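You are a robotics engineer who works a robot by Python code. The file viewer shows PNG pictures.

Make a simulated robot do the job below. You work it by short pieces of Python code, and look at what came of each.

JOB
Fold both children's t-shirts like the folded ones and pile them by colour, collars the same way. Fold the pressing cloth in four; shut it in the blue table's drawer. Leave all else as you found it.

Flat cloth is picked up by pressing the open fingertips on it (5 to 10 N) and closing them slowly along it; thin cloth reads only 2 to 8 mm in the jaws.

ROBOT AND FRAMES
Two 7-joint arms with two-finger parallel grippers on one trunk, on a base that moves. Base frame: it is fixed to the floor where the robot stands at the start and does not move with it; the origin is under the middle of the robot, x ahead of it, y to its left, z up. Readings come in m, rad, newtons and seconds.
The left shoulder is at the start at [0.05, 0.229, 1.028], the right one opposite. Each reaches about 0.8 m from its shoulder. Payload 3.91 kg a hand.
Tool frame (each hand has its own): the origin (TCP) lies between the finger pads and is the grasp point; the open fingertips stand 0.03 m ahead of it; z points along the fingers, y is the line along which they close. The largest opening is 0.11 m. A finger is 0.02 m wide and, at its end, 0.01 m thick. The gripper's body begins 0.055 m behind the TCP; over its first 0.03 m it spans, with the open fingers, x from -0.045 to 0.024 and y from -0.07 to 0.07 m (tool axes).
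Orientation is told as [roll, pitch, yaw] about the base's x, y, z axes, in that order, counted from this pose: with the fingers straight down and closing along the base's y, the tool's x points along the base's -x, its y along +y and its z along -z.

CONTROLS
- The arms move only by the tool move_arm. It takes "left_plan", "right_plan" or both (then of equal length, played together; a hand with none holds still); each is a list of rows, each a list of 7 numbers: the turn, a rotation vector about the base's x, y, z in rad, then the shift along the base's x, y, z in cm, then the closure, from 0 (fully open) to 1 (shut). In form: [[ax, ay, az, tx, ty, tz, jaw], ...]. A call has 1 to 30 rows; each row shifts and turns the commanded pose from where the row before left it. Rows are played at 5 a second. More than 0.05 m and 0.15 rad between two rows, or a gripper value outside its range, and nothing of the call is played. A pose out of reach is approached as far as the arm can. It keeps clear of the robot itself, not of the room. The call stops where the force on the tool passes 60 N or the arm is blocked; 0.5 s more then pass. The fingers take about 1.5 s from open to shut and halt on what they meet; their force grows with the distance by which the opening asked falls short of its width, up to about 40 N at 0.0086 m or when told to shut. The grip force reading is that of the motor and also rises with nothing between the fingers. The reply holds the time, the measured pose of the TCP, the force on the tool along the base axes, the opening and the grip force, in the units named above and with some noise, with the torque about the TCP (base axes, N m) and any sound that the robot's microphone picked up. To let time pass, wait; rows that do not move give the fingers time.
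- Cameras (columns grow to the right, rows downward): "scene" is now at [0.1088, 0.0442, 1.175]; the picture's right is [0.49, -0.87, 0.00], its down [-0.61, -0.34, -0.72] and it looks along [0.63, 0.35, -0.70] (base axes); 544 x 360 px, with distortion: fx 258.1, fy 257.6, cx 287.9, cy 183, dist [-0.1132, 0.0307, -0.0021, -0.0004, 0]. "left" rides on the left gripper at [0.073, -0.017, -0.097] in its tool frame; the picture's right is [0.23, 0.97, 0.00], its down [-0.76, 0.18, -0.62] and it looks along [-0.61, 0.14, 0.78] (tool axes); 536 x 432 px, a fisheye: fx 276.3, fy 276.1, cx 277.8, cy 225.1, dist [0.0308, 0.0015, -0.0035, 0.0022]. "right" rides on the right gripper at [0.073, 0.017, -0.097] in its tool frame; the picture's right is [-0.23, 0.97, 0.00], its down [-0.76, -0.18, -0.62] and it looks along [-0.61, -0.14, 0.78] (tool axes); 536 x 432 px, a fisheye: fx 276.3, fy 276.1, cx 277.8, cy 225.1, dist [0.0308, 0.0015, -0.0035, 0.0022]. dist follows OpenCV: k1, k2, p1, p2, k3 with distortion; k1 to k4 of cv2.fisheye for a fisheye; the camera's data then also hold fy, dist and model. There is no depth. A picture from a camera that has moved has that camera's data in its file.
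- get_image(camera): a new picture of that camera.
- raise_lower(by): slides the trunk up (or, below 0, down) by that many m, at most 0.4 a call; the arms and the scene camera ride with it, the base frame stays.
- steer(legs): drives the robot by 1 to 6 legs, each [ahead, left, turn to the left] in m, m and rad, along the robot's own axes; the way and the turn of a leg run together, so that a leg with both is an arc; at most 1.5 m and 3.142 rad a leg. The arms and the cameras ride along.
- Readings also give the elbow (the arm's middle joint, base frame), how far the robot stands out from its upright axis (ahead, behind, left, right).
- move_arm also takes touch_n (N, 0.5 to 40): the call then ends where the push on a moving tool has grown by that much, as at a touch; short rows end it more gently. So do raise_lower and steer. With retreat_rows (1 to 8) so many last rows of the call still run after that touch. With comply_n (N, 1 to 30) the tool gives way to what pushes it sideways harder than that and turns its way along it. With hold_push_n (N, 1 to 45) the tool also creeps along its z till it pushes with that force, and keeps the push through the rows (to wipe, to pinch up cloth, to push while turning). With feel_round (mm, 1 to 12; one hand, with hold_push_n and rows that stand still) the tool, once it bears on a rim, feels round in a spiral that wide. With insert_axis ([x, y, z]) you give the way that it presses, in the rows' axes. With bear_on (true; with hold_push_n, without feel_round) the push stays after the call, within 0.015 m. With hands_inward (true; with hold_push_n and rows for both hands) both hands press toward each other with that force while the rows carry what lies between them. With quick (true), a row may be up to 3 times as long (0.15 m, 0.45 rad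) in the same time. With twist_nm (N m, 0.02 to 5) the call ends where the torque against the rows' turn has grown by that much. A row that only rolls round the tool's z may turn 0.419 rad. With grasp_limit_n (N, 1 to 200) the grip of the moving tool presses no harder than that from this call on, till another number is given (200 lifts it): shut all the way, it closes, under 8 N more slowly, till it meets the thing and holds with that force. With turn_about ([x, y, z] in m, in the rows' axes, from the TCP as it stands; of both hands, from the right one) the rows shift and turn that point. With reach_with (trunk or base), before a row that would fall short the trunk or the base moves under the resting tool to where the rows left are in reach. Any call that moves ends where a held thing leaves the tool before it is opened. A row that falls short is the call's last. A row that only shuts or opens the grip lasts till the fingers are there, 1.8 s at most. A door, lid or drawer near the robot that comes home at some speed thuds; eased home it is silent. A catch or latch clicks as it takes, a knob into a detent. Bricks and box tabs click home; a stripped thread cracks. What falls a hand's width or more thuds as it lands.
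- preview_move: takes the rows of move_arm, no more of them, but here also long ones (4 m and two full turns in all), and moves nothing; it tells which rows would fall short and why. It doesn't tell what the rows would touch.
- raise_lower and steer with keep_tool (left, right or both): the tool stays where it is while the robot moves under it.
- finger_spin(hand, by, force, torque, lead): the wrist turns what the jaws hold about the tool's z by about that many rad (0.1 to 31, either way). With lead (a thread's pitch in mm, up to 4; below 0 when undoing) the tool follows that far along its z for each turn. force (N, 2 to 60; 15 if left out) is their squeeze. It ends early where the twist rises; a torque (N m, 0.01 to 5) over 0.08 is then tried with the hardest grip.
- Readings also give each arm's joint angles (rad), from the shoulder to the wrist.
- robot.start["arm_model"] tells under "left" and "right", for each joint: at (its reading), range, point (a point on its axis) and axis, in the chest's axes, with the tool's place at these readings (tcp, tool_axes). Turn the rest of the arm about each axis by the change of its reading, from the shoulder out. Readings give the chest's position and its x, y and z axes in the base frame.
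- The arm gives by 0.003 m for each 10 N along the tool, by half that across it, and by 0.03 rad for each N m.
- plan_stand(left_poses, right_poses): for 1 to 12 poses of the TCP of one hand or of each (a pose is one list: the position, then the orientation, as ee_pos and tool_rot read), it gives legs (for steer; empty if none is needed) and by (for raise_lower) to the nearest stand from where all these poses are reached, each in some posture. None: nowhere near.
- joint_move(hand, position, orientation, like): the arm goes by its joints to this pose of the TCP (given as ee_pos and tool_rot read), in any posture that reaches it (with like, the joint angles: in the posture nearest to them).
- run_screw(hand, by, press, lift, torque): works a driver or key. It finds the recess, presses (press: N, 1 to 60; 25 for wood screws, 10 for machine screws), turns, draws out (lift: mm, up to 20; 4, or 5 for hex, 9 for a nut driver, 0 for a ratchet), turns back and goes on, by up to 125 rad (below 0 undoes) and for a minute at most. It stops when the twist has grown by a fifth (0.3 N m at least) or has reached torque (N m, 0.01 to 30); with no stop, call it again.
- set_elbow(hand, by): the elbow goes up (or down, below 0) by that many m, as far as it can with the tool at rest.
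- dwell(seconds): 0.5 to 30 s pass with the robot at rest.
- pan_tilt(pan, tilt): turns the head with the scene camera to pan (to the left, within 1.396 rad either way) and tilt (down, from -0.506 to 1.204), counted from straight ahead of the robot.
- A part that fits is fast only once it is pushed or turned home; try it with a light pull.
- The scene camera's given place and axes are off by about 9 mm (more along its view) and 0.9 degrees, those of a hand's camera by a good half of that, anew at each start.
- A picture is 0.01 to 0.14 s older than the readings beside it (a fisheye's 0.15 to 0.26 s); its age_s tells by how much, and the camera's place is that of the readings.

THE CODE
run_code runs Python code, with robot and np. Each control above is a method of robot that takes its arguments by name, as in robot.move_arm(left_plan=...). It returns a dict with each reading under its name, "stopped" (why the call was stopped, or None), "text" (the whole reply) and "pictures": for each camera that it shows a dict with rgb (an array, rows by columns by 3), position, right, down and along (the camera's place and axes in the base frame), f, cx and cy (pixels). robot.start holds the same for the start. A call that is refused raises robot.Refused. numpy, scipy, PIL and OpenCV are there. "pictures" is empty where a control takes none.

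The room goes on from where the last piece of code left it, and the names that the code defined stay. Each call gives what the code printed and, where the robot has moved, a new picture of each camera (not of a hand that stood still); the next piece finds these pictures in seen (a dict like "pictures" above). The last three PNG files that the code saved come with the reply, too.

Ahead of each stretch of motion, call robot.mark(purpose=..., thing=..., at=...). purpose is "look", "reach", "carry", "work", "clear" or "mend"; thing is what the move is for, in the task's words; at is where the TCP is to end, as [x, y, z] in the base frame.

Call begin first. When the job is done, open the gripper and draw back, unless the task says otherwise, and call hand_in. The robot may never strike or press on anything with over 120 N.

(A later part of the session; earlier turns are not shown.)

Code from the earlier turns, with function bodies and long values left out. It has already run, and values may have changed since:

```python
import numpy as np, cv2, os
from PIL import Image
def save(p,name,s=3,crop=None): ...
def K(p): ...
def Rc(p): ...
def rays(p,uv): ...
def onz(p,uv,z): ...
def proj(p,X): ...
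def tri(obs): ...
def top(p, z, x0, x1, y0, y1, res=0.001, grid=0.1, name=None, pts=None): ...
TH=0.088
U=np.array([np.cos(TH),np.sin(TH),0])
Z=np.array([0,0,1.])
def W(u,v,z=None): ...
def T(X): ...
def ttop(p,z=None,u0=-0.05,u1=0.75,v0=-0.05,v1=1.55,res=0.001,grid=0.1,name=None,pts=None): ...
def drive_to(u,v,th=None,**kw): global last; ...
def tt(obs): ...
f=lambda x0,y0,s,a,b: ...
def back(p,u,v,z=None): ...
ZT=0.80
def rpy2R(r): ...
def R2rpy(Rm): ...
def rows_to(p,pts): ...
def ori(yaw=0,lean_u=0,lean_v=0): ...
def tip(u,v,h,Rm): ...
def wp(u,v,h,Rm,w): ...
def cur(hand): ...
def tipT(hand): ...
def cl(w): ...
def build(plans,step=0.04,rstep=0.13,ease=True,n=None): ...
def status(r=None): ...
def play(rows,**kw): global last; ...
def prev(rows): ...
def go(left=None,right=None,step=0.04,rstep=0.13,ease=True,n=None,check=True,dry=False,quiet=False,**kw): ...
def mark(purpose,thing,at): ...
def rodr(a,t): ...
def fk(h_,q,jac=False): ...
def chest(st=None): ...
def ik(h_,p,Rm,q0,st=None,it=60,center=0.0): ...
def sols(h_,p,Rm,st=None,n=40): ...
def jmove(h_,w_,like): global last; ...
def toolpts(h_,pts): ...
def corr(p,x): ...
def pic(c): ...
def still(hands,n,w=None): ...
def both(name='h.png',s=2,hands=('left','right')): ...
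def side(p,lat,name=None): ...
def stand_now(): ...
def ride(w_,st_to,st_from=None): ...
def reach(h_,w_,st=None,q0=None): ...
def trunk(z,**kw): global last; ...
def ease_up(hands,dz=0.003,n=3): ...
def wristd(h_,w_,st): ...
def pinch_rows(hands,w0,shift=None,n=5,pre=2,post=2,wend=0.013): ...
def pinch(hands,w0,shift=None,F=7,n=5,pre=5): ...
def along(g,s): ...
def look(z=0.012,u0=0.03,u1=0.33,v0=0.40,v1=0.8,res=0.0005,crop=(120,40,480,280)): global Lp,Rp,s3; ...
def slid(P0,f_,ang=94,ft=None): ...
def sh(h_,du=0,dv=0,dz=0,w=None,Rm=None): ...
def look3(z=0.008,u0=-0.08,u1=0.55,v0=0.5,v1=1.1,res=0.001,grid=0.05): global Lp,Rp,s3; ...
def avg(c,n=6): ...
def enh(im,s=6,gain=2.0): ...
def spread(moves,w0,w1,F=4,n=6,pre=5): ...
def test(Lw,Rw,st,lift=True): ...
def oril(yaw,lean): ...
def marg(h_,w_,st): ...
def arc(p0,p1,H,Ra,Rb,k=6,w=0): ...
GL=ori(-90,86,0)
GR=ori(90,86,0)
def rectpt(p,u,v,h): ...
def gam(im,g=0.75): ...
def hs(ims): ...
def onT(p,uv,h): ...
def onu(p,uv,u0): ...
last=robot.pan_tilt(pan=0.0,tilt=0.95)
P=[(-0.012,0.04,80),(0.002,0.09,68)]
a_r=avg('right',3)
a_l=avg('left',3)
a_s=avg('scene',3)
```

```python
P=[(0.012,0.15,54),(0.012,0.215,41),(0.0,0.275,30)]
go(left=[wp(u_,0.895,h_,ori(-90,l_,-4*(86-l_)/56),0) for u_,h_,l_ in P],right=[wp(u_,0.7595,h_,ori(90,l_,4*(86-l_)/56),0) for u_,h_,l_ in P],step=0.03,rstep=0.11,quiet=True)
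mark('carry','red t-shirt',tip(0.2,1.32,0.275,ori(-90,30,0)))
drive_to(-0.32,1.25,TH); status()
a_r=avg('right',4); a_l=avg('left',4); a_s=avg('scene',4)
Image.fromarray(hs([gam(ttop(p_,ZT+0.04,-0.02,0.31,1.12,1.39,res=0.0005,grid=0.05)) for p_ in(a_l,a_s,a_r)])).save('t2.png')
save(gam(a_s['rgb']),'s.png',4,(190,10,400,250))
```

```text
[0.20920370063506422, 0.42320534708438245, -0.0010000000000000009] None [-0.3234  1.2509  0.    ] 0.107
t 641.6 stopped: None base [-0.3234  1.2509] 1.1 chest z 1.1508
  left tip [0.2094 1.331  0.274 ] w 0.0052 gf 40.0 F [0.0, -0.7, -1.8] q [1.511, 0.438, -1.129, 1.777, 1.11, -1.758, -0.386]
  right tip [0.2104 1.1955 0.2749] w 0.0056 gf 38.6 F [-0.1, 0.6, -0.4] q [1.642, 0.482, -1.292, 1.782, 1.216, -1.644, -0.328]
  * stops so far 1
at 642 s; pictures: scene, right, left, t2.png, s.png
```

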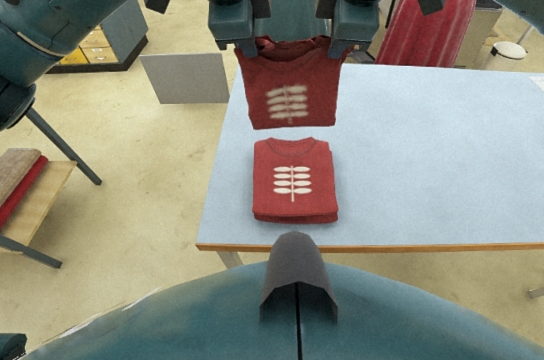

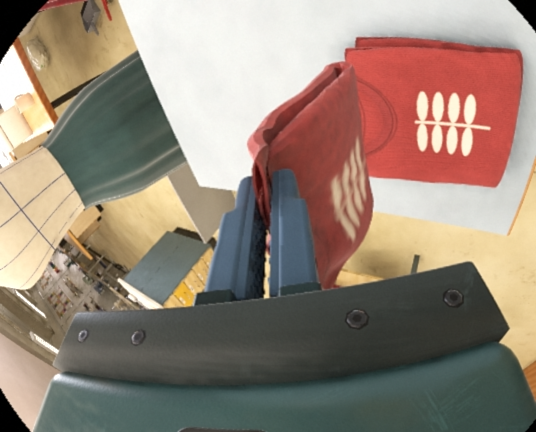

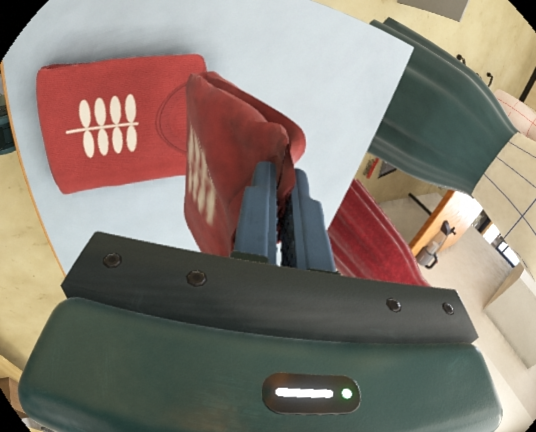

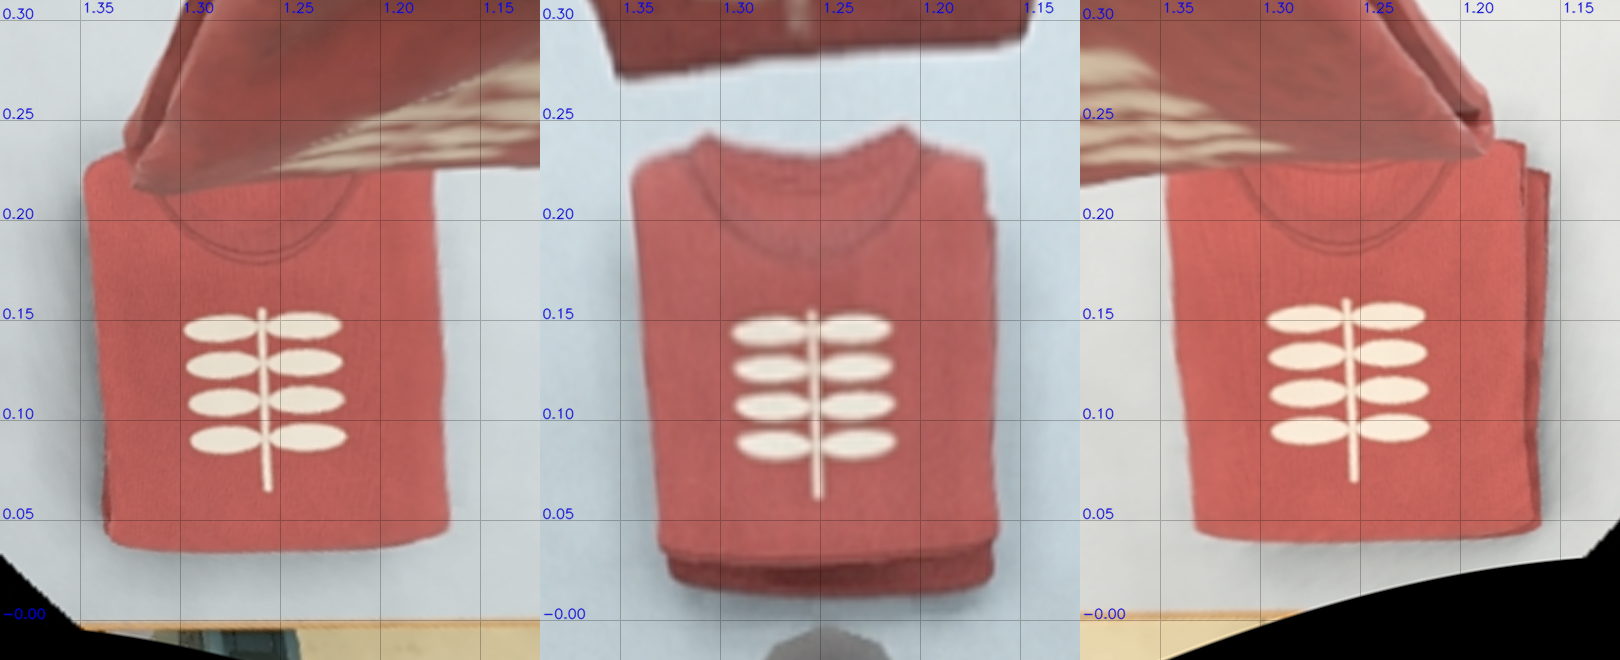

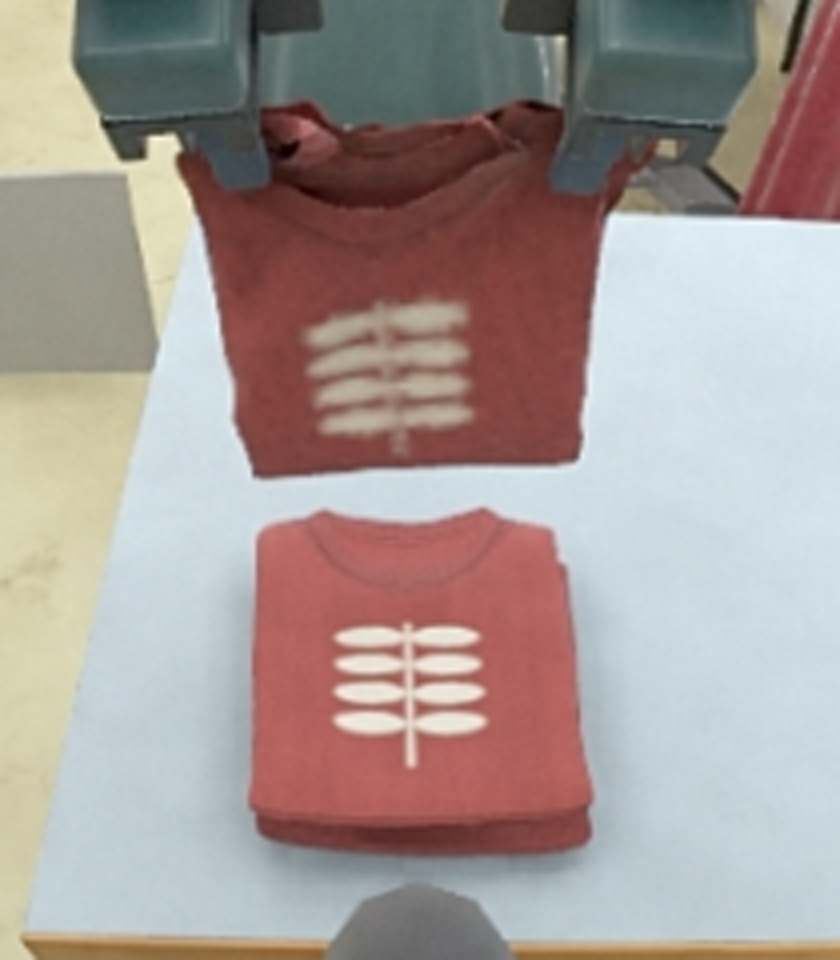

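```python
print(tt([(a_l,(191,75)),(a_s,f(190,10,4,253,475))]), tt([(a_r,(350,64)),(a_s,f(190,10,4,580,460))]))
print(tt([(a_l,rectpt(a_l,0.065,1.256,0.04)),(a_r,rectpt(a_r,0.069,1.253,0.04))]),tt([(a_l,rectpt(a_l,0.155,1.259,0.04)),(a_r,rectpt(a_r,0.16,1.257,0.04))]))
Image.fromarray(hs([enh(gam(a_l['rgb'][50:270,160:330]),4,1.3),enh(gam(a_r['rgb'][40:300,230:400]),3.4,1.3)])).save('l.png')
```

```text
(array([0.2002, 1.3384, 0.9062]), array([0.0007, 0.0007])) (array([0.2095, 1.1671, 0.9153]), array([0.0038, 0.0038]))
(array([0.0663, 1.2546, 0.8365]), array([0.0019, 0.0019])) (array([0.1577, 1.2579, 0.8377]), array([0.0025, 0.0025]))
at 642 s; pictures: l.png
```

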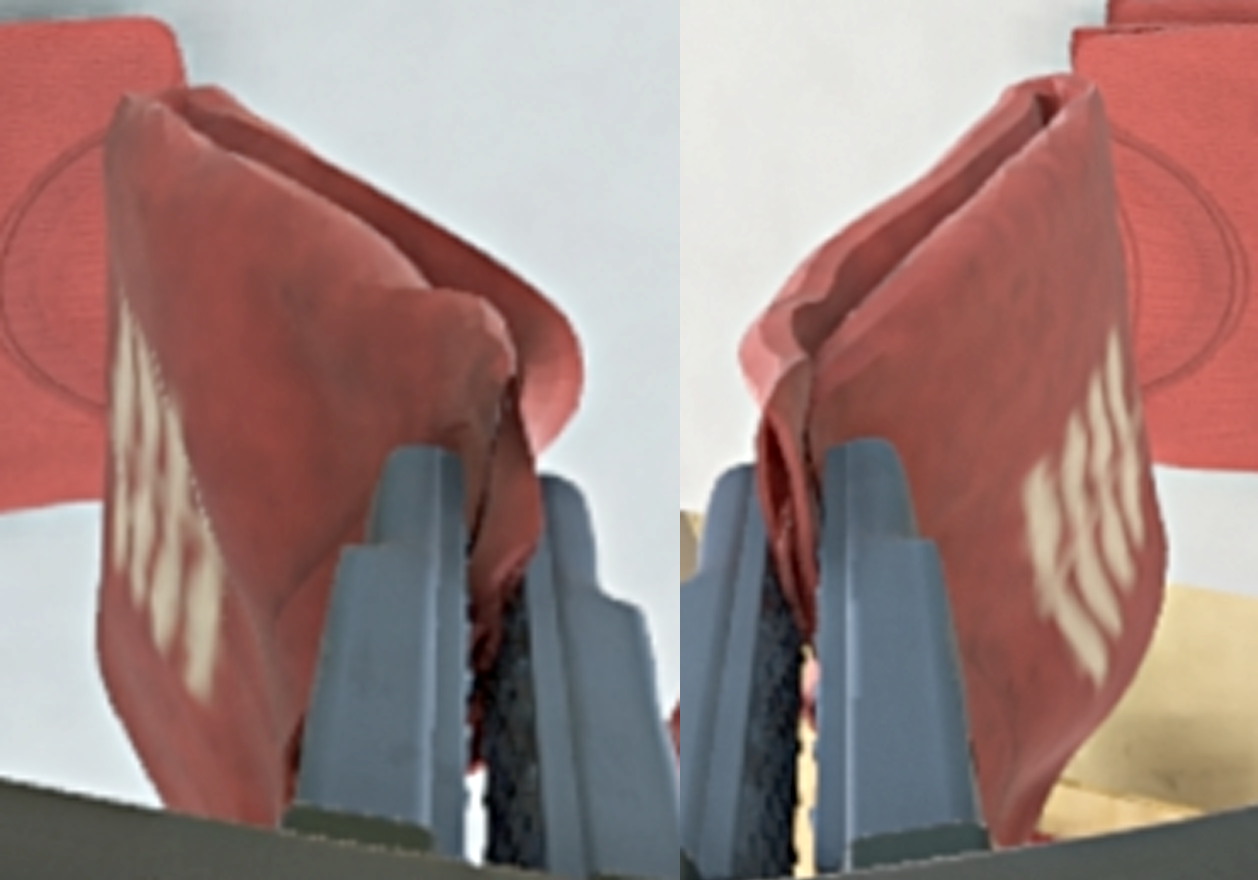

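```python
P=[(0.11,1.261,0.252,22),(0.054,1.26,0.222,16),(0.052,1.26,0.205,12),(0.078,1.26,0.187,4),(0.128,1.261,0.157,-10),(0.18,1.262,0.11,-20),(0.207,1.262,0.062,-22)]
mark('carry','red t-shirt',tip(0.21,1.33,0.062,ori(-90,-22,-4)))
go(left=[wp(u_+0.002,v_+0.068,h_+0.003*(h_>0.1),ori(-90,l_,-4),0) for u_,v_,h_,l_ in P],right=[wp(u_+0.003,v_-0.068,h_-0.003*(h_>0.1),ori(90,l_,4),0) for u_,v_,h_,l_ in P],step=0.022,rstep=0.1)
a_r=avg('right',3); a_l=avg('left',3); a_s=avg('scene',3)
Image.fromarray(hs([gam(ttop(p_,ZT+0.052,-0.02,0.31,1.12,1.39,res=0.0005,grid=0.05)) for p_ in(a_l,a_s,a_r)])).save('t2.png')
```

```text
t 646.3 stopped: None base [-0.3235  1.2507] 1.1 chest z 1.1507
  left tip [0.2085 1.3291 0.063 ] w 0.0053 gf 40.6 F [-0.3, -2.0, 2.2] q [1.377, 0.072, -1.436, 0.668, 1.632, -1.777, -0.979]
  right tip [0.2089 1.1933 0.063 ] w 0.0055 gf 38.4 F [0.3, 0.8, 1.4] q [1.372, 0.108, -1.435, 0.724, 1.646, -1.763, -0.923]
  * left joints allow a turn about the tool's z of [1.92, -4.014]
  * right joints allow a turn about the tool's z of [3.84, -2.094]
  * stops so far 1
at 646 s; pictures: scene, right, left, t2.png
```

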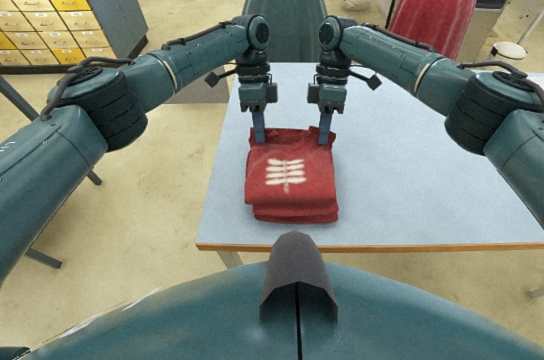

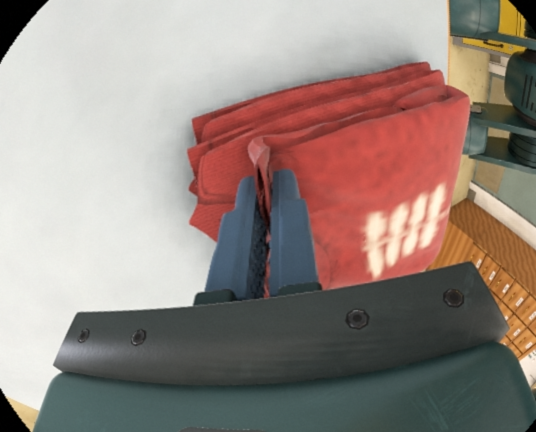

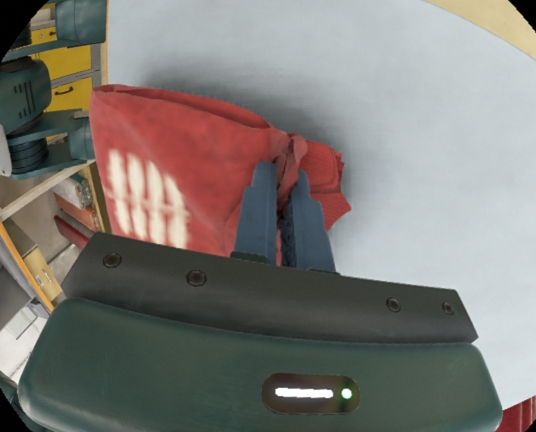

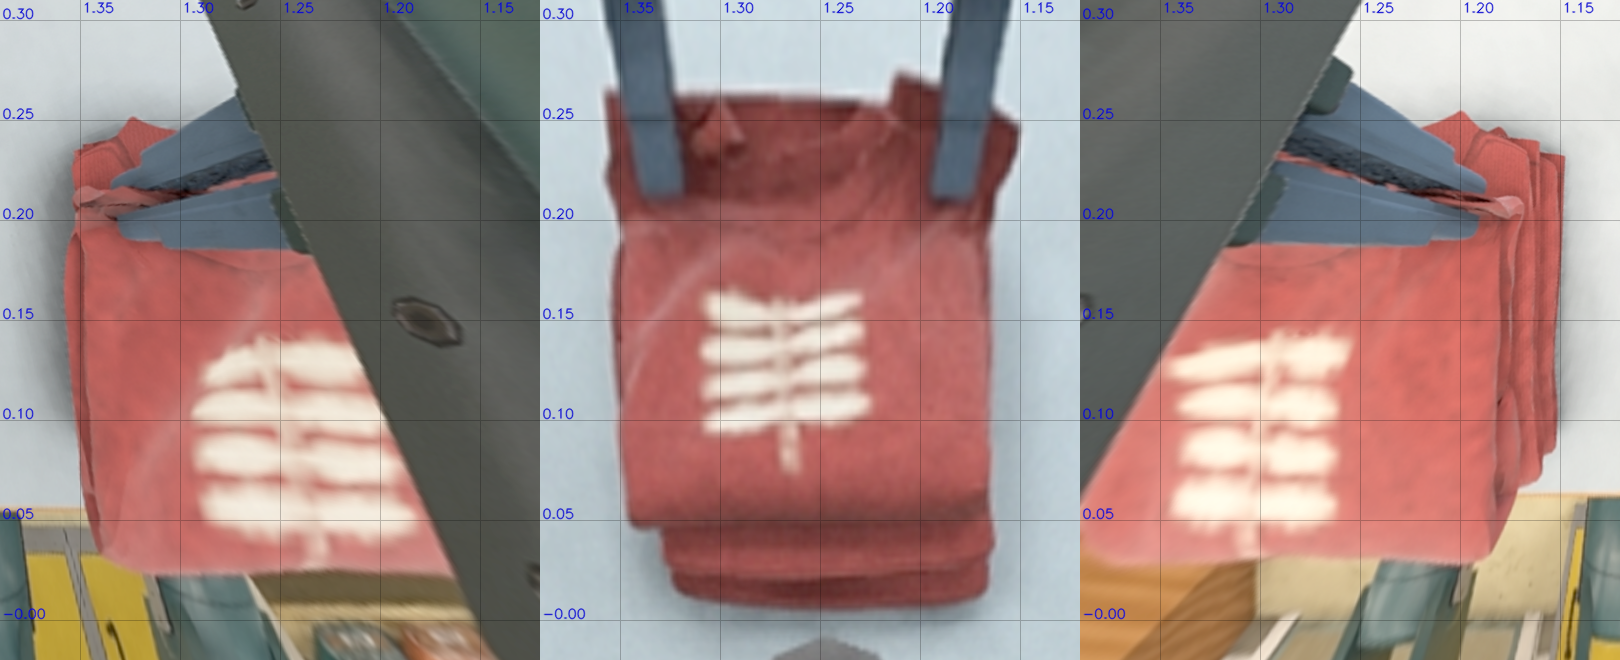

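```python
mark('clear','red t-shirt',tip(0.28,1.34,0.14,ori(-90,0,-4)))
P=[(0.208,0.063,-22,0.02),(0.214,0.065,-20,0.05),(0.24,0.066,-13,0.05),(0.275,0.064,-5,0.05),(0.287,0.085,0,0.05),(0.27,0.15,5,0.05)]
go(left=[wp(u_,1.326,h_,ori(-90,l_,-4),w_) for u_,h_,l_,w_ in P],right=[wp(u_+0.002,1.19,h_,ori(90,l_,4),w_) for u_,h_,l_,w_ in P],step=0.022,rstep=0.1)
a_r=avg('right',3); a_l=avg('left',3); a_s=avg('scene',3)
Image.fromarray(hs([gam(ttop(p_,ZT+0.06,-0.02,0.31,1.12,1.39,res=0.0005,grid=0.05)) for p_ in(a_l,a_s,a_r)])).save('t2.png')
save(gam(a_s['rgb']),'s.png',6,(220,100,370,250))
```

```text
t 649.9 stopped: None base [-0.3235  1.2507] 1.1 chest z 1.1504
  left tip [0.2698 1.3262 0.1494] w 0.0497 gf 0.0 F [0.1, -0.7, -1.0] q [1.557, 0.243, -1.478, 1.075, 1.496, -1.534, -0.763]
  right tip [0.2722 1.1907 0.1491] w 0.0499 gf 0.0 F [0.3, 0.0, -0.3] q [1.536, 0.272, -1.443, 1.101, 1.464, -1.552, -0.73]
  * left joints allow a turn about the tool's z of [2.094, -3.665]
  * right joints allow a turn about the tool's z of [3.665, -2.269]
  * stops so far 1
at 650 s; pictures: scene, right, left, t2.png, s.png
```

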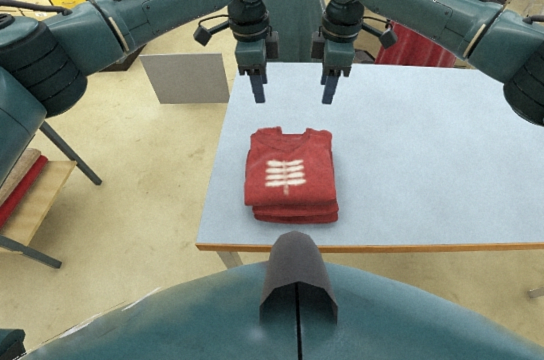

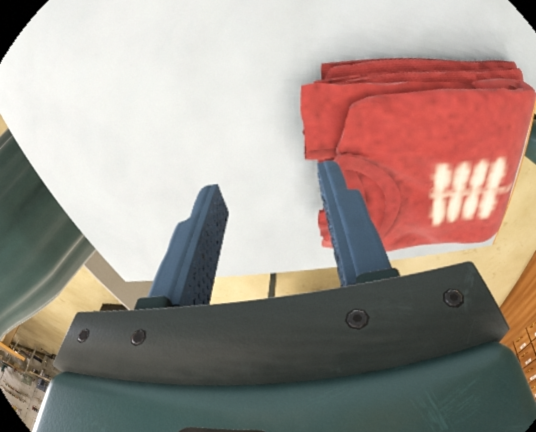

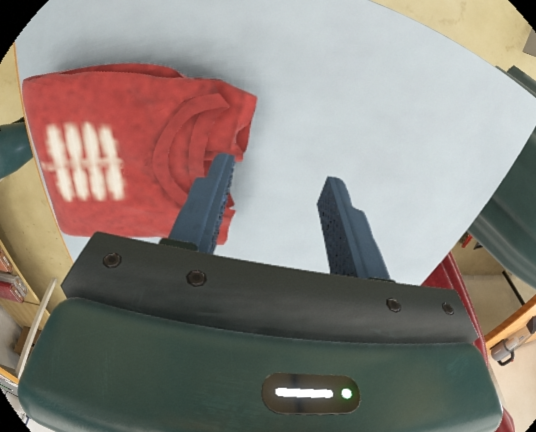

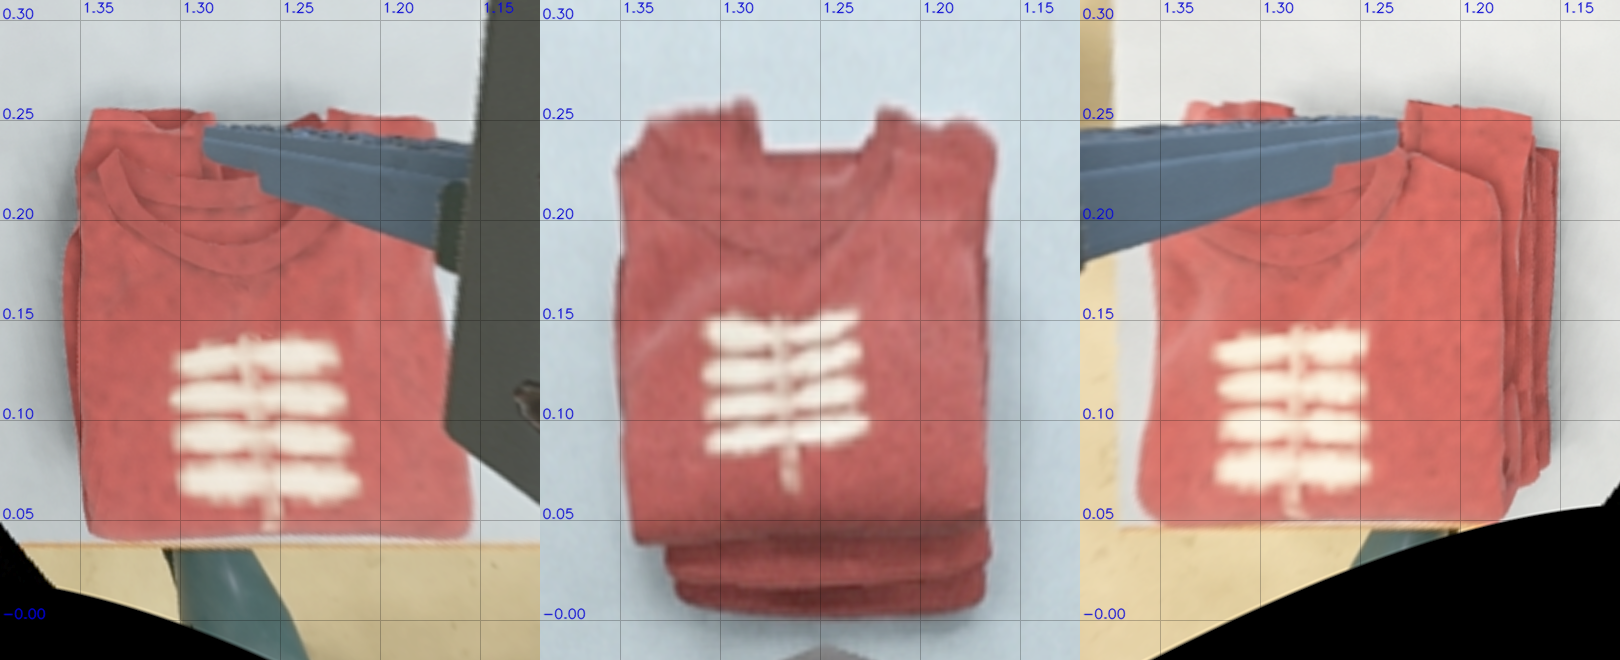

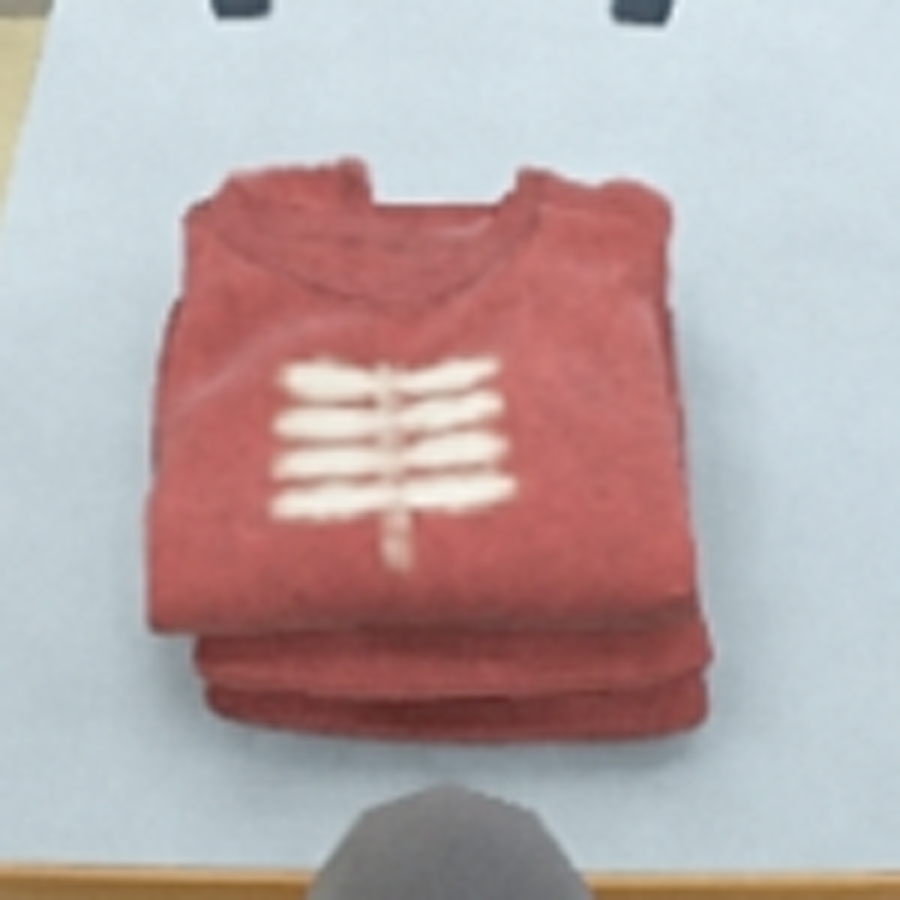

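```python
for (ul,vl),(ur,vr) in [((0.141,1.266),(0.146,1.282)),((0.11,1.262),(0.116,1.282)),((0.068,1.256),(0.075,1.284)),((0.048,1.254),(0.053,1.285)),((0.11,1.304),(0.116,1.322)),((0.068,1.211),(0.075,1.245)),((0.173,1.27),(0.177,1.279))]:
    X,e=tt([(a_l,rectpt(a_l,ul,vl,0.06)),(a_r,rectpt(a_r,ur,vr,0.06))]); print(np.round(X-[0,0,ZT],3),e)
```

```text
[0.149 1.274 0.071] [0.0023 0.0023]
[0.121 1.272 0.073] [0.0026 0.0026]
[0.086 1.27  0.078] [0.0028 0.0028]
[0.069 1.269 0.08 ] [0.002 0.002]
[0.121 1.311 0.072] [0.0026 0.0026]
[0.089 1.232 0.081] [0.0028 0.0028]
[0.177 1.274 0.066] [0.0019 0.0019]
at 650 s; pictures: none, as the robot has not moved
```

```python
status()
p=avg('scene',4)
save(p,'s.png',2)
```

```text
t 649.9 stopped: None base [-0.3235  1.2507] 1.1 chest z 1.1504
  left tip [0.2698 1.3262 0.1494] w 0.0497 gf 0.0 F [0.1, -0.7, -1.0] q [1.557, 0.243, -1.478, 1.075, 1.496, -1.534, -0.763]
  right tip [0.2722 1.1907 0.1491] w 0.0499 gf 0.0 F [0.3, 0.0, -0.3] q [1.536, 0.272, -1.443, 1.101, 1.464, -1.552, -0.73]
  * left joints allow a turn about the tool's z of [2.094, -3.665]
  * right joints allow a turn about the tool's z of [3.665, -2.269]
  * stops so far 1
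at 650 s; pictures: s.png
```

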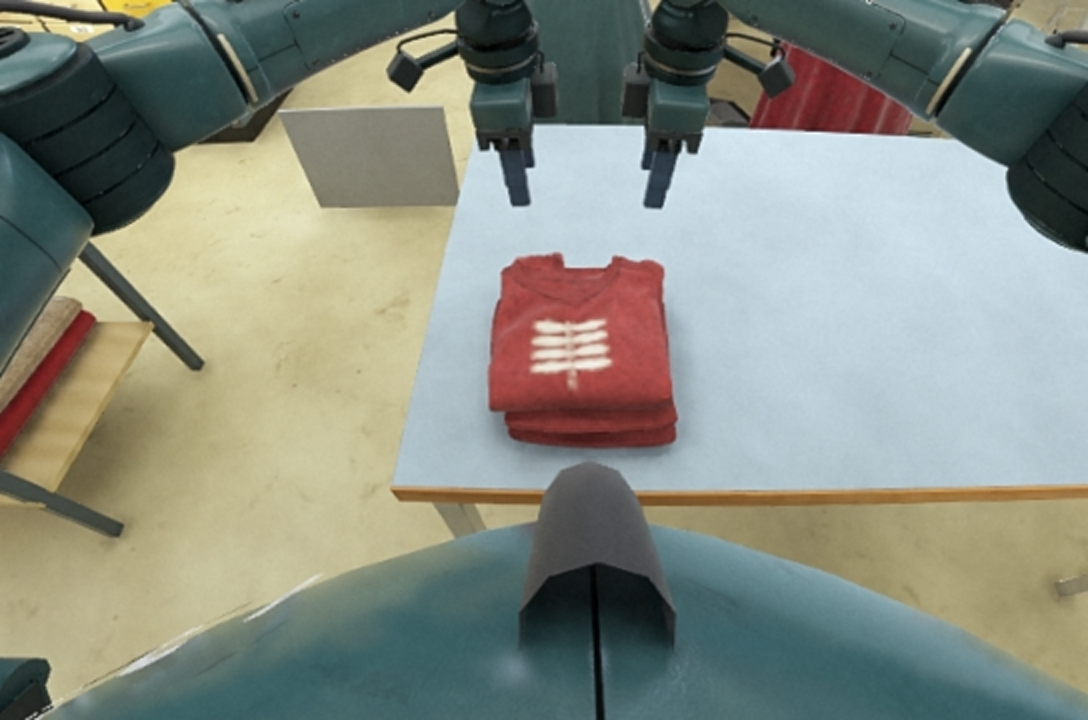

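```python
print({k:v for k,v in last.items() if k not in('text','pictures') and ('stand' in k or 'robot' in k)})
mark('reach','pressing cloth',tip(0.32,0.28,0.149,ori(-90)))
drive_to(-0.272,0.215,TH)
status()
p=avg('scene',5)
save(p,'s.png',2)
ttop(p,ZT,-0.05,0.75,-0.1,0.9,0.001,0.1,'t.png')
```

```text
{'robot x, y, heading': [0.1348, 1.3154, 0.107], 'stands out': [0.64, 0.3, 0.35, 0.36]}
[0.041694166983098545, -1.0361322208408519, -0.019000000000000003] None [-0.2691  0.2206  0.    ] 0.09
t 659.2 stopped: None base [-0.2691  0.2206] 0.1 chest z 1.1506
  left tip [0.3234 0.2846 0.1494] w 0.0497 gf 0.0 F [0.2, -0.7, -0.8] q [1.557, 0.243, -1.478, 1.075, 1.496, -1.534, -0.763]
  right tip [0.3233 0.1491 0.1492] w 0.0499 gf 0.0 F [0.2, 0.2, 0.0] q [1.536, 0.272, -1.443, 1.101, 1.464, -1.55, -0.73]
  * stops so far 1
at 659 s; pictures: scene, right, left, s.png, t.png
```

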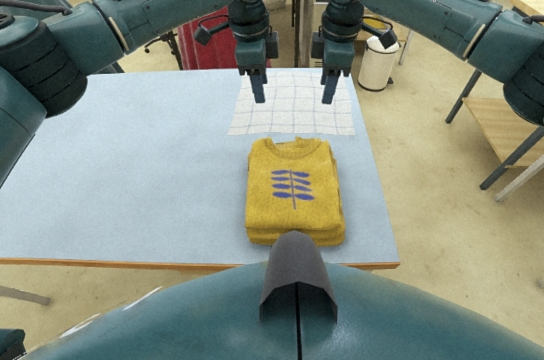

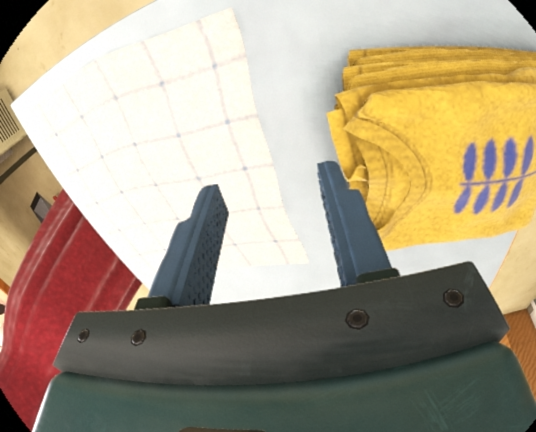

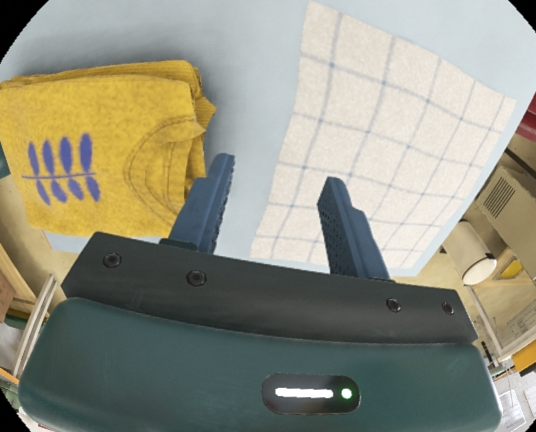

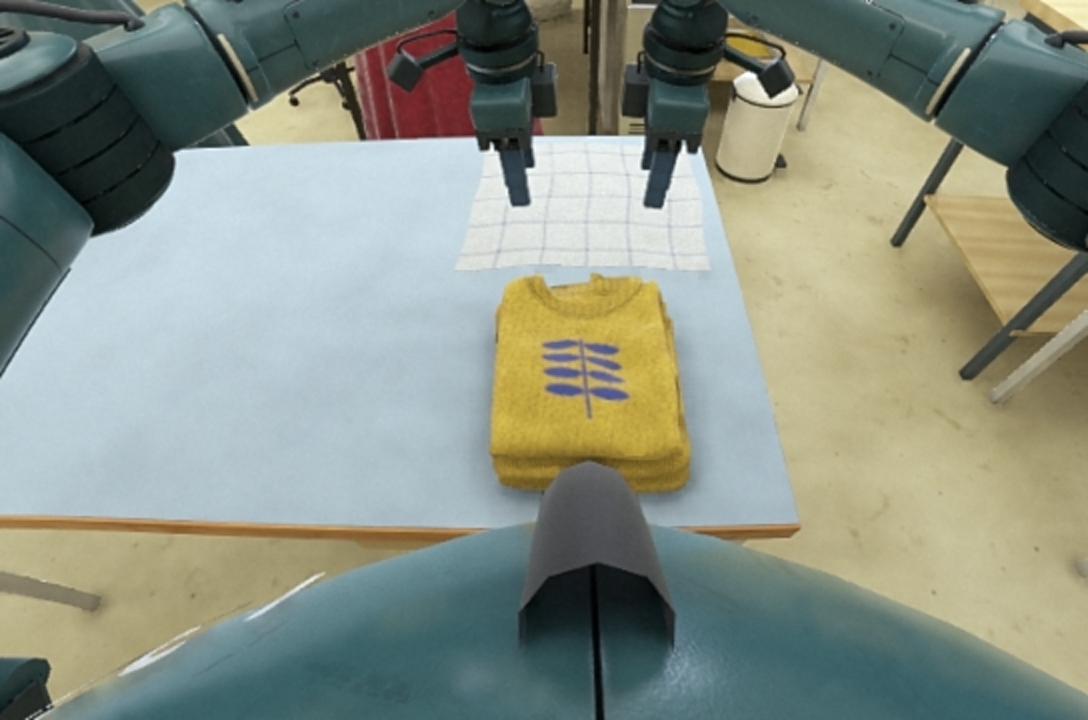

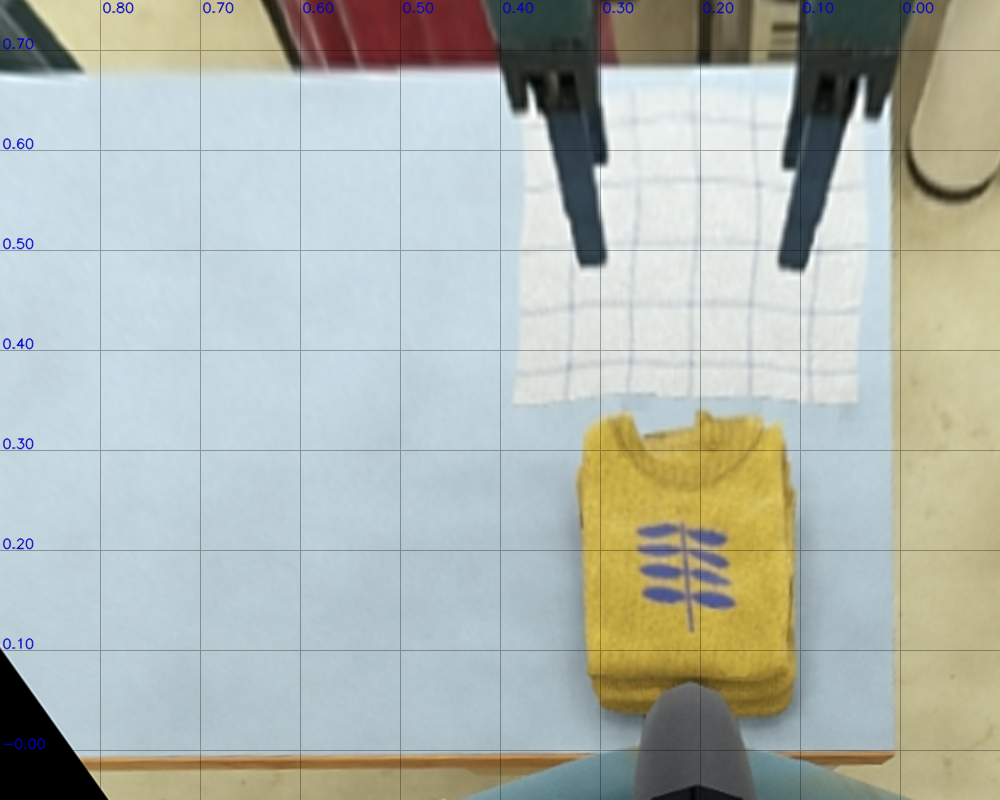

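```python
pl=avg('left',4); pr=avg('right',4)
print('left cam: near-left',onT(pl,[[309,1],[516,98],[250,258]],0))
print('right cam: near-right',onT(pr,[[233,8],[309,263]],0))
ttop(pl,ZT,0.2,0.72,0.0,0.5,0.001,0.05,'a.png')
ttop(pr,ZT,0.2,0.72,-0.05,0.45,0.001,0.05,'b.png')
for lean in (0,5):
    print(lean,reach('left',wp(0.365,0.37,0.0,ori(-90,lean,0),0.03)),reach('right',wp(0.365,0.057,0.0,ori(90,lean,0),0.03)))
    print(lean,reach('left',wp(0.365,0.37,0.42,ori(-90,lean,0),0.03)),reach('right',wp(0.365,0.057,0.42,ori(90,lean,0),0.03)))
```

```text
left cam: near-left [[0.3406 0.3866]
 [0.6315 0.3848]
 [0.3436 0.0414]]
right cam: near-right [[0.3461 0.0524]
 [0.3438 0.3931]]
0 err 0.0001 q [ 1.33  0.09 -1.46  0.45  1.38 -1.39 -1.2 ] margin 0.42 err 0.0001 q [ 1.32  0.13 -1.45  0.49  1.37 -1.39 -1.21] margin 0.46
0 err 0.0409 q [ 2.04  0.1  -1.47  0.45  1.64 -1.99 -1.18] margin 0.02 err 0.0391 q [ 2.04  0.13 -1.47  0.45  1.62 -1.99 -1.21] margin 0.02
5 err 0.0000 q [ 1.31  0.21 -1.49  0.72  1.34 -1.32 -1.05] margin 0.61 err 0.0000 q [ 1.3   0.25 -1.47  0.74  1.33 -1.33 -1.07] margin 0.65
5 err 0.0255 q [ 2.03  0.12 -1.46  0.5   1.61 -1.93 -1.16] margin 0.08 err 0.0245 q [ 2.03  0.12 -1.45  0.45  1.58 -1.95 -1.21] margin 0.06
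at 659 s; pictures: a.png, b.png
```

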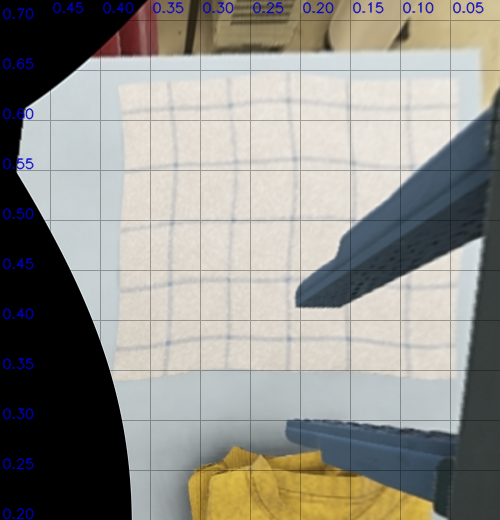

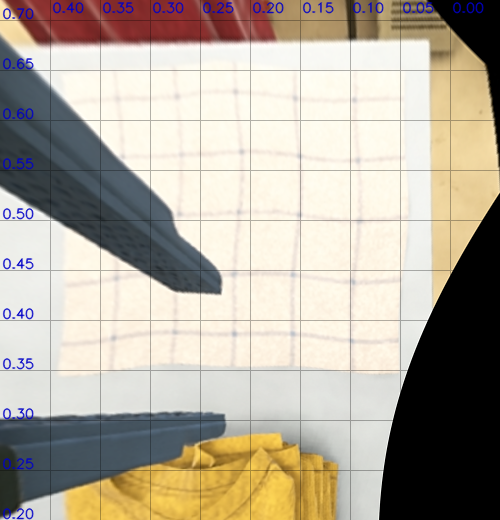

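```python
RL=ori(-90); RR=ori(90)
mark('reach','pressing cloth',tip(0.363,0.371,0.0,RL))
go(left=[wp(0.358,0.365,0.06,RL,0.03),wp(0.363,0.371,0.012,RL,0.03)],right=[wp(0.362,0.073,0.06,RR,0.03),wp(0.3675,0.0675,0.012,RR,0.03)])
pl=avg('left',3); pr=avg('right',3)
a=ttop(pl,ZT,0.28,0.44,0.30,0.44,0.0003,0.02,'a.png')
b=ttop(pr,ZT,0.28,0.44,0.0,0.14,0.0003,0.02,'b.png')
```

```text
t 661.6 stopped: None base [-0.2691  0.2205] 0.1 chest z 1.1506
  left tip [0.3619 0.371  0.0119] w 0.0307 gf 0.0 F [0.2, 0.0, -1.0] q [1.351, 0.136, -1.499, 0.548, 1.424, -1.407, -1.154]
  right tip [0.3669 0.0673 0.0119] w 0.031 gf 0.0 F [0.3, 0.0, -0.1] q [1.346, 0.115, -1.466, 0.49, 1.395, -1.408, -1.19]
  * left joints allow a turn about the tool's z of [1.745, -4.189]
  * right joints allow a turn about the tool's z of [4.189, -1.745]
  * stops so far 1
at 662 s; pictures: scene, right, left, a.png, b.png
```

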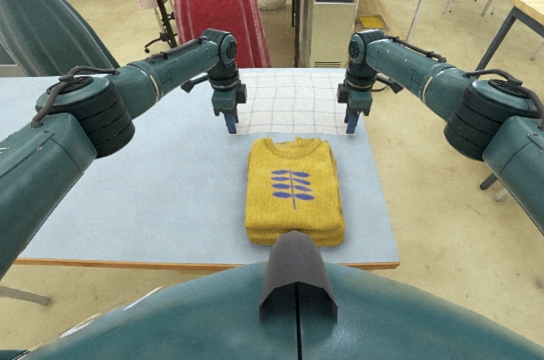

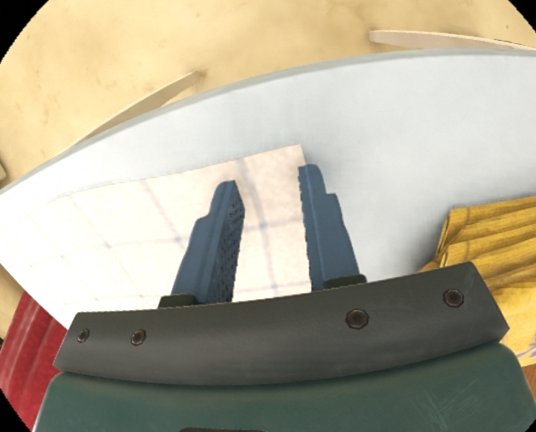

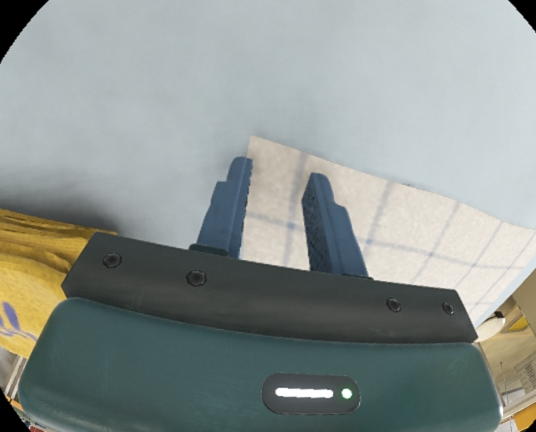

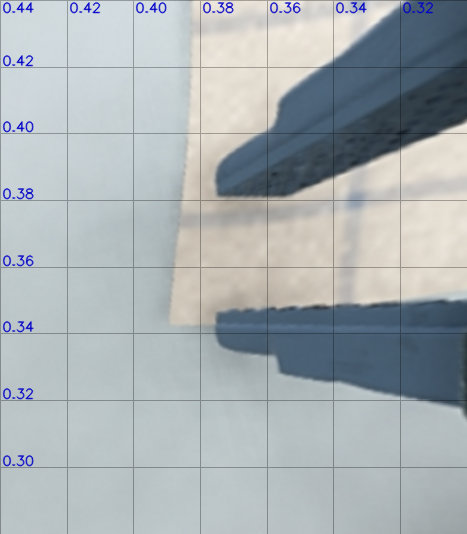

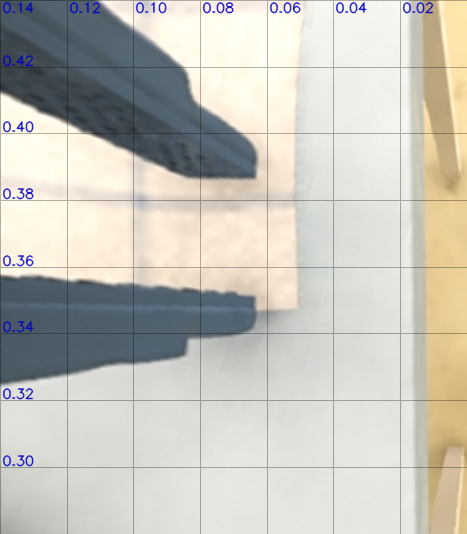

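```python
rows=pinch_rows(['left','right'],0.03,n=5,pre=5,post=1)
for k in rows:
    d=(0.003*U-0.006*Z)*100
    rows[k][0][3:6]=[float(x) for x in d]
play(rows,hold_push_n=7); status()
```

```text
t 669.6 stopped: None base [-0.2691  0.2205] 0.1 chest z 1.1504
  left tip [0.3646 0.3688 0.0021] w 0.007 gf 15.6 F [-0.1, -2.6, 7.0] q [1.333, 0.089, -1.487, 0.459, 1.414, -1.381, -1.203]
  right tip [0.3703 0.0677 0.002 ] w 0.0 gf 31.7 F [-0.9, 0.5, 7.7] q [1.335, 0.037, -1.447, 0.33, 1.384, -1.384, -1.274]
  * left_mean force [-0.02, -1.83, 6.73]
  * right_mean force [-0.38, 0.15, 6.79]
  * left joints allow a turn about the tool's z of [1.745, -4.189]
  * right joints allow a turn about the tool's z of [4.189, -1.745]
  * stops so far 1
at 670 s; pictures: scene, right, left
```

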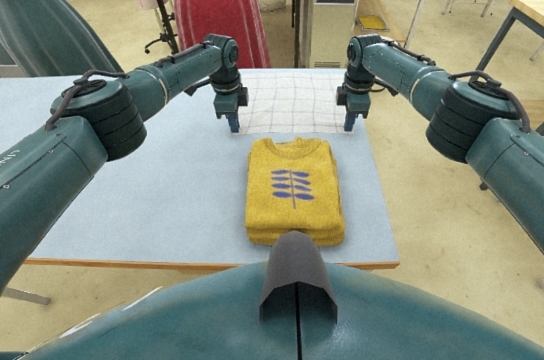

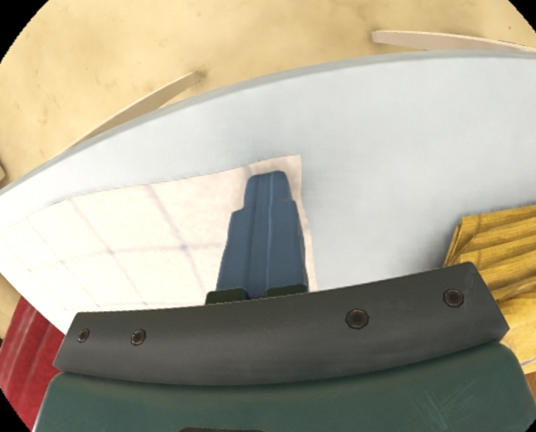

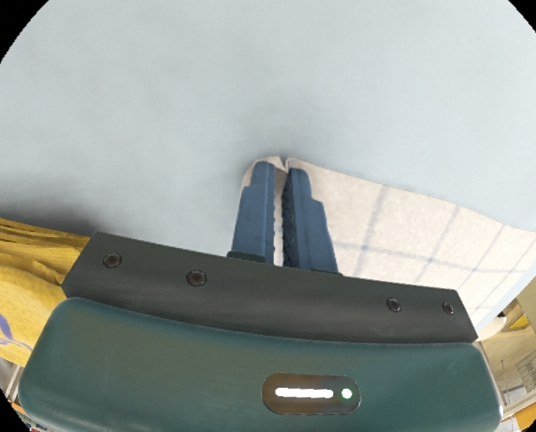

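```python
pl=avg('left',3); pr=avg('right',3)
b=ttop(pr,ZT,0.30,0.50,0.0,0.2,0.0004,0.02,'b.png')
save(pl,'a.png',4,(200,120,380,300))
save(pr,'c.png',4,(180,120,360,300))
```

```text
at 670 s; pictures: b.png, a.png, c.png
```

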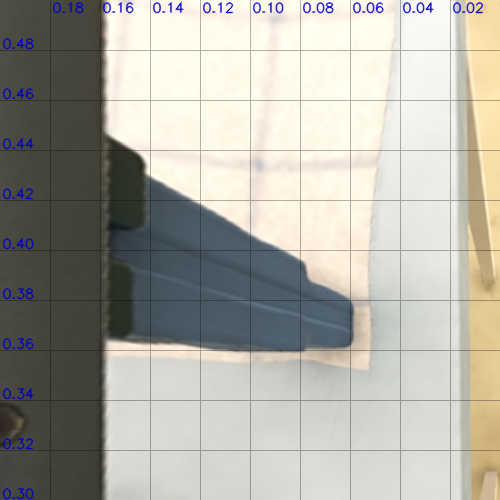

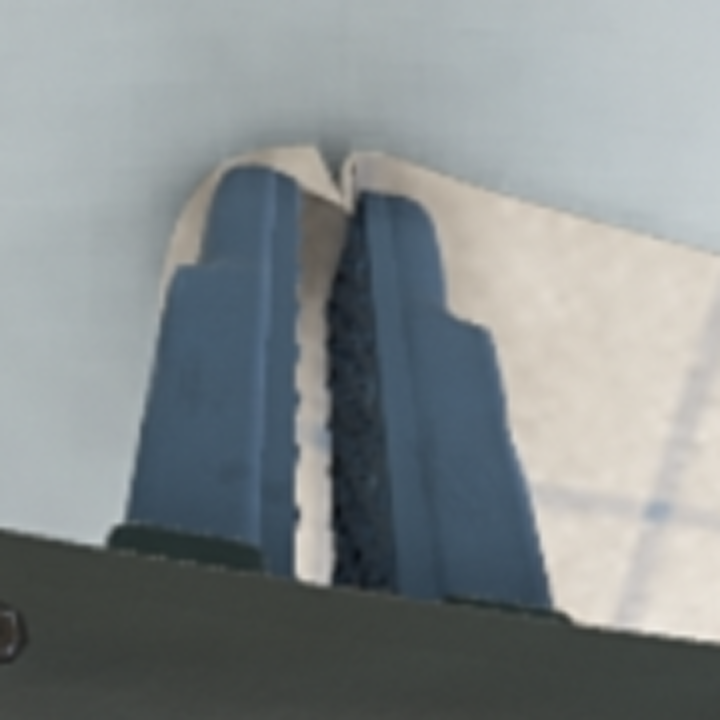

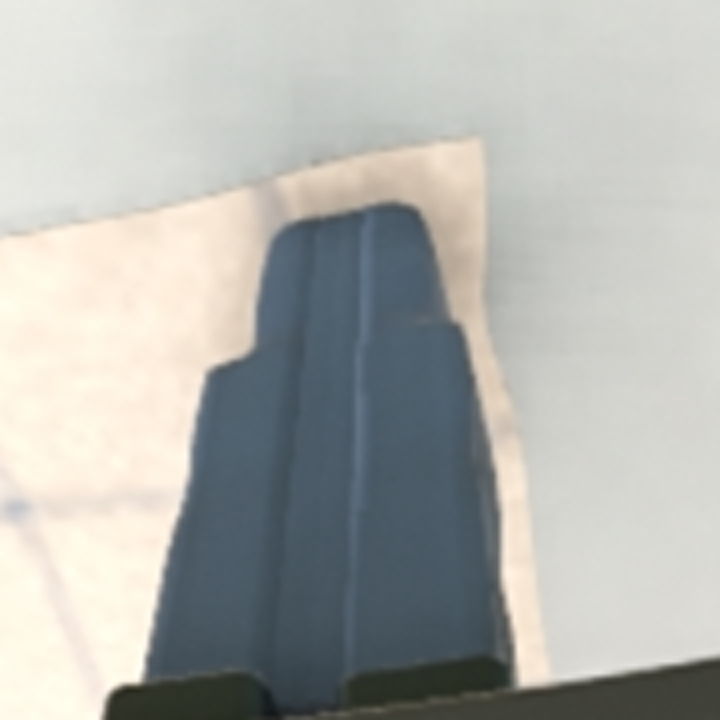

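```python
mark('mend','pressing cloth',tip(0.379,0.068,0.0,RR))
go(right=[wp(0.372,0.068,0.016,RR,0.0),wp(0.379,0.068,0.016,RR,0.04)],quiet=True)
rows=pinch_rows(['right'],0.04,n=7,pre=5,post=1)
rows['right_plan'][0][5]=-0.5
play(rows,hold_push_n=7); status()
```

```text
PREVIEW right hand would fall short: row 4 (row 4: joint 4 at its end (1 is at the shoulder); short by 0.003 m and 0.0 rad; the last pose is in reach with the trunk moved by -0.05 m; with reach_with the robot looks for a place from which the rows are in reach)
Traceback (most recent call last):
  File "code168", line 3, in <module>
    go(right=[wp(0.372,0.068,0.016,RR,0.0),wp(0.379,0.068,0.016,RR,0.04)],quiet=True)
    ~~^^^^^^^^^^^^^^^^^^^^^^^^^^^^^^^^^^^^^^^^^^^^^^^^^^^^^^^^^^^^^^^^^^^^^^^^^^^^^^^
  File "code10", line 82, in go
    print('PREVIEW',t); raise RuntimeError('would fall short')
                        ^^^^^^^^^^^^^^^^^^^^^^^^^^^^^^^^^^^^^^
RuntimeError: would fall short
at 670 s; pictures: scene
```

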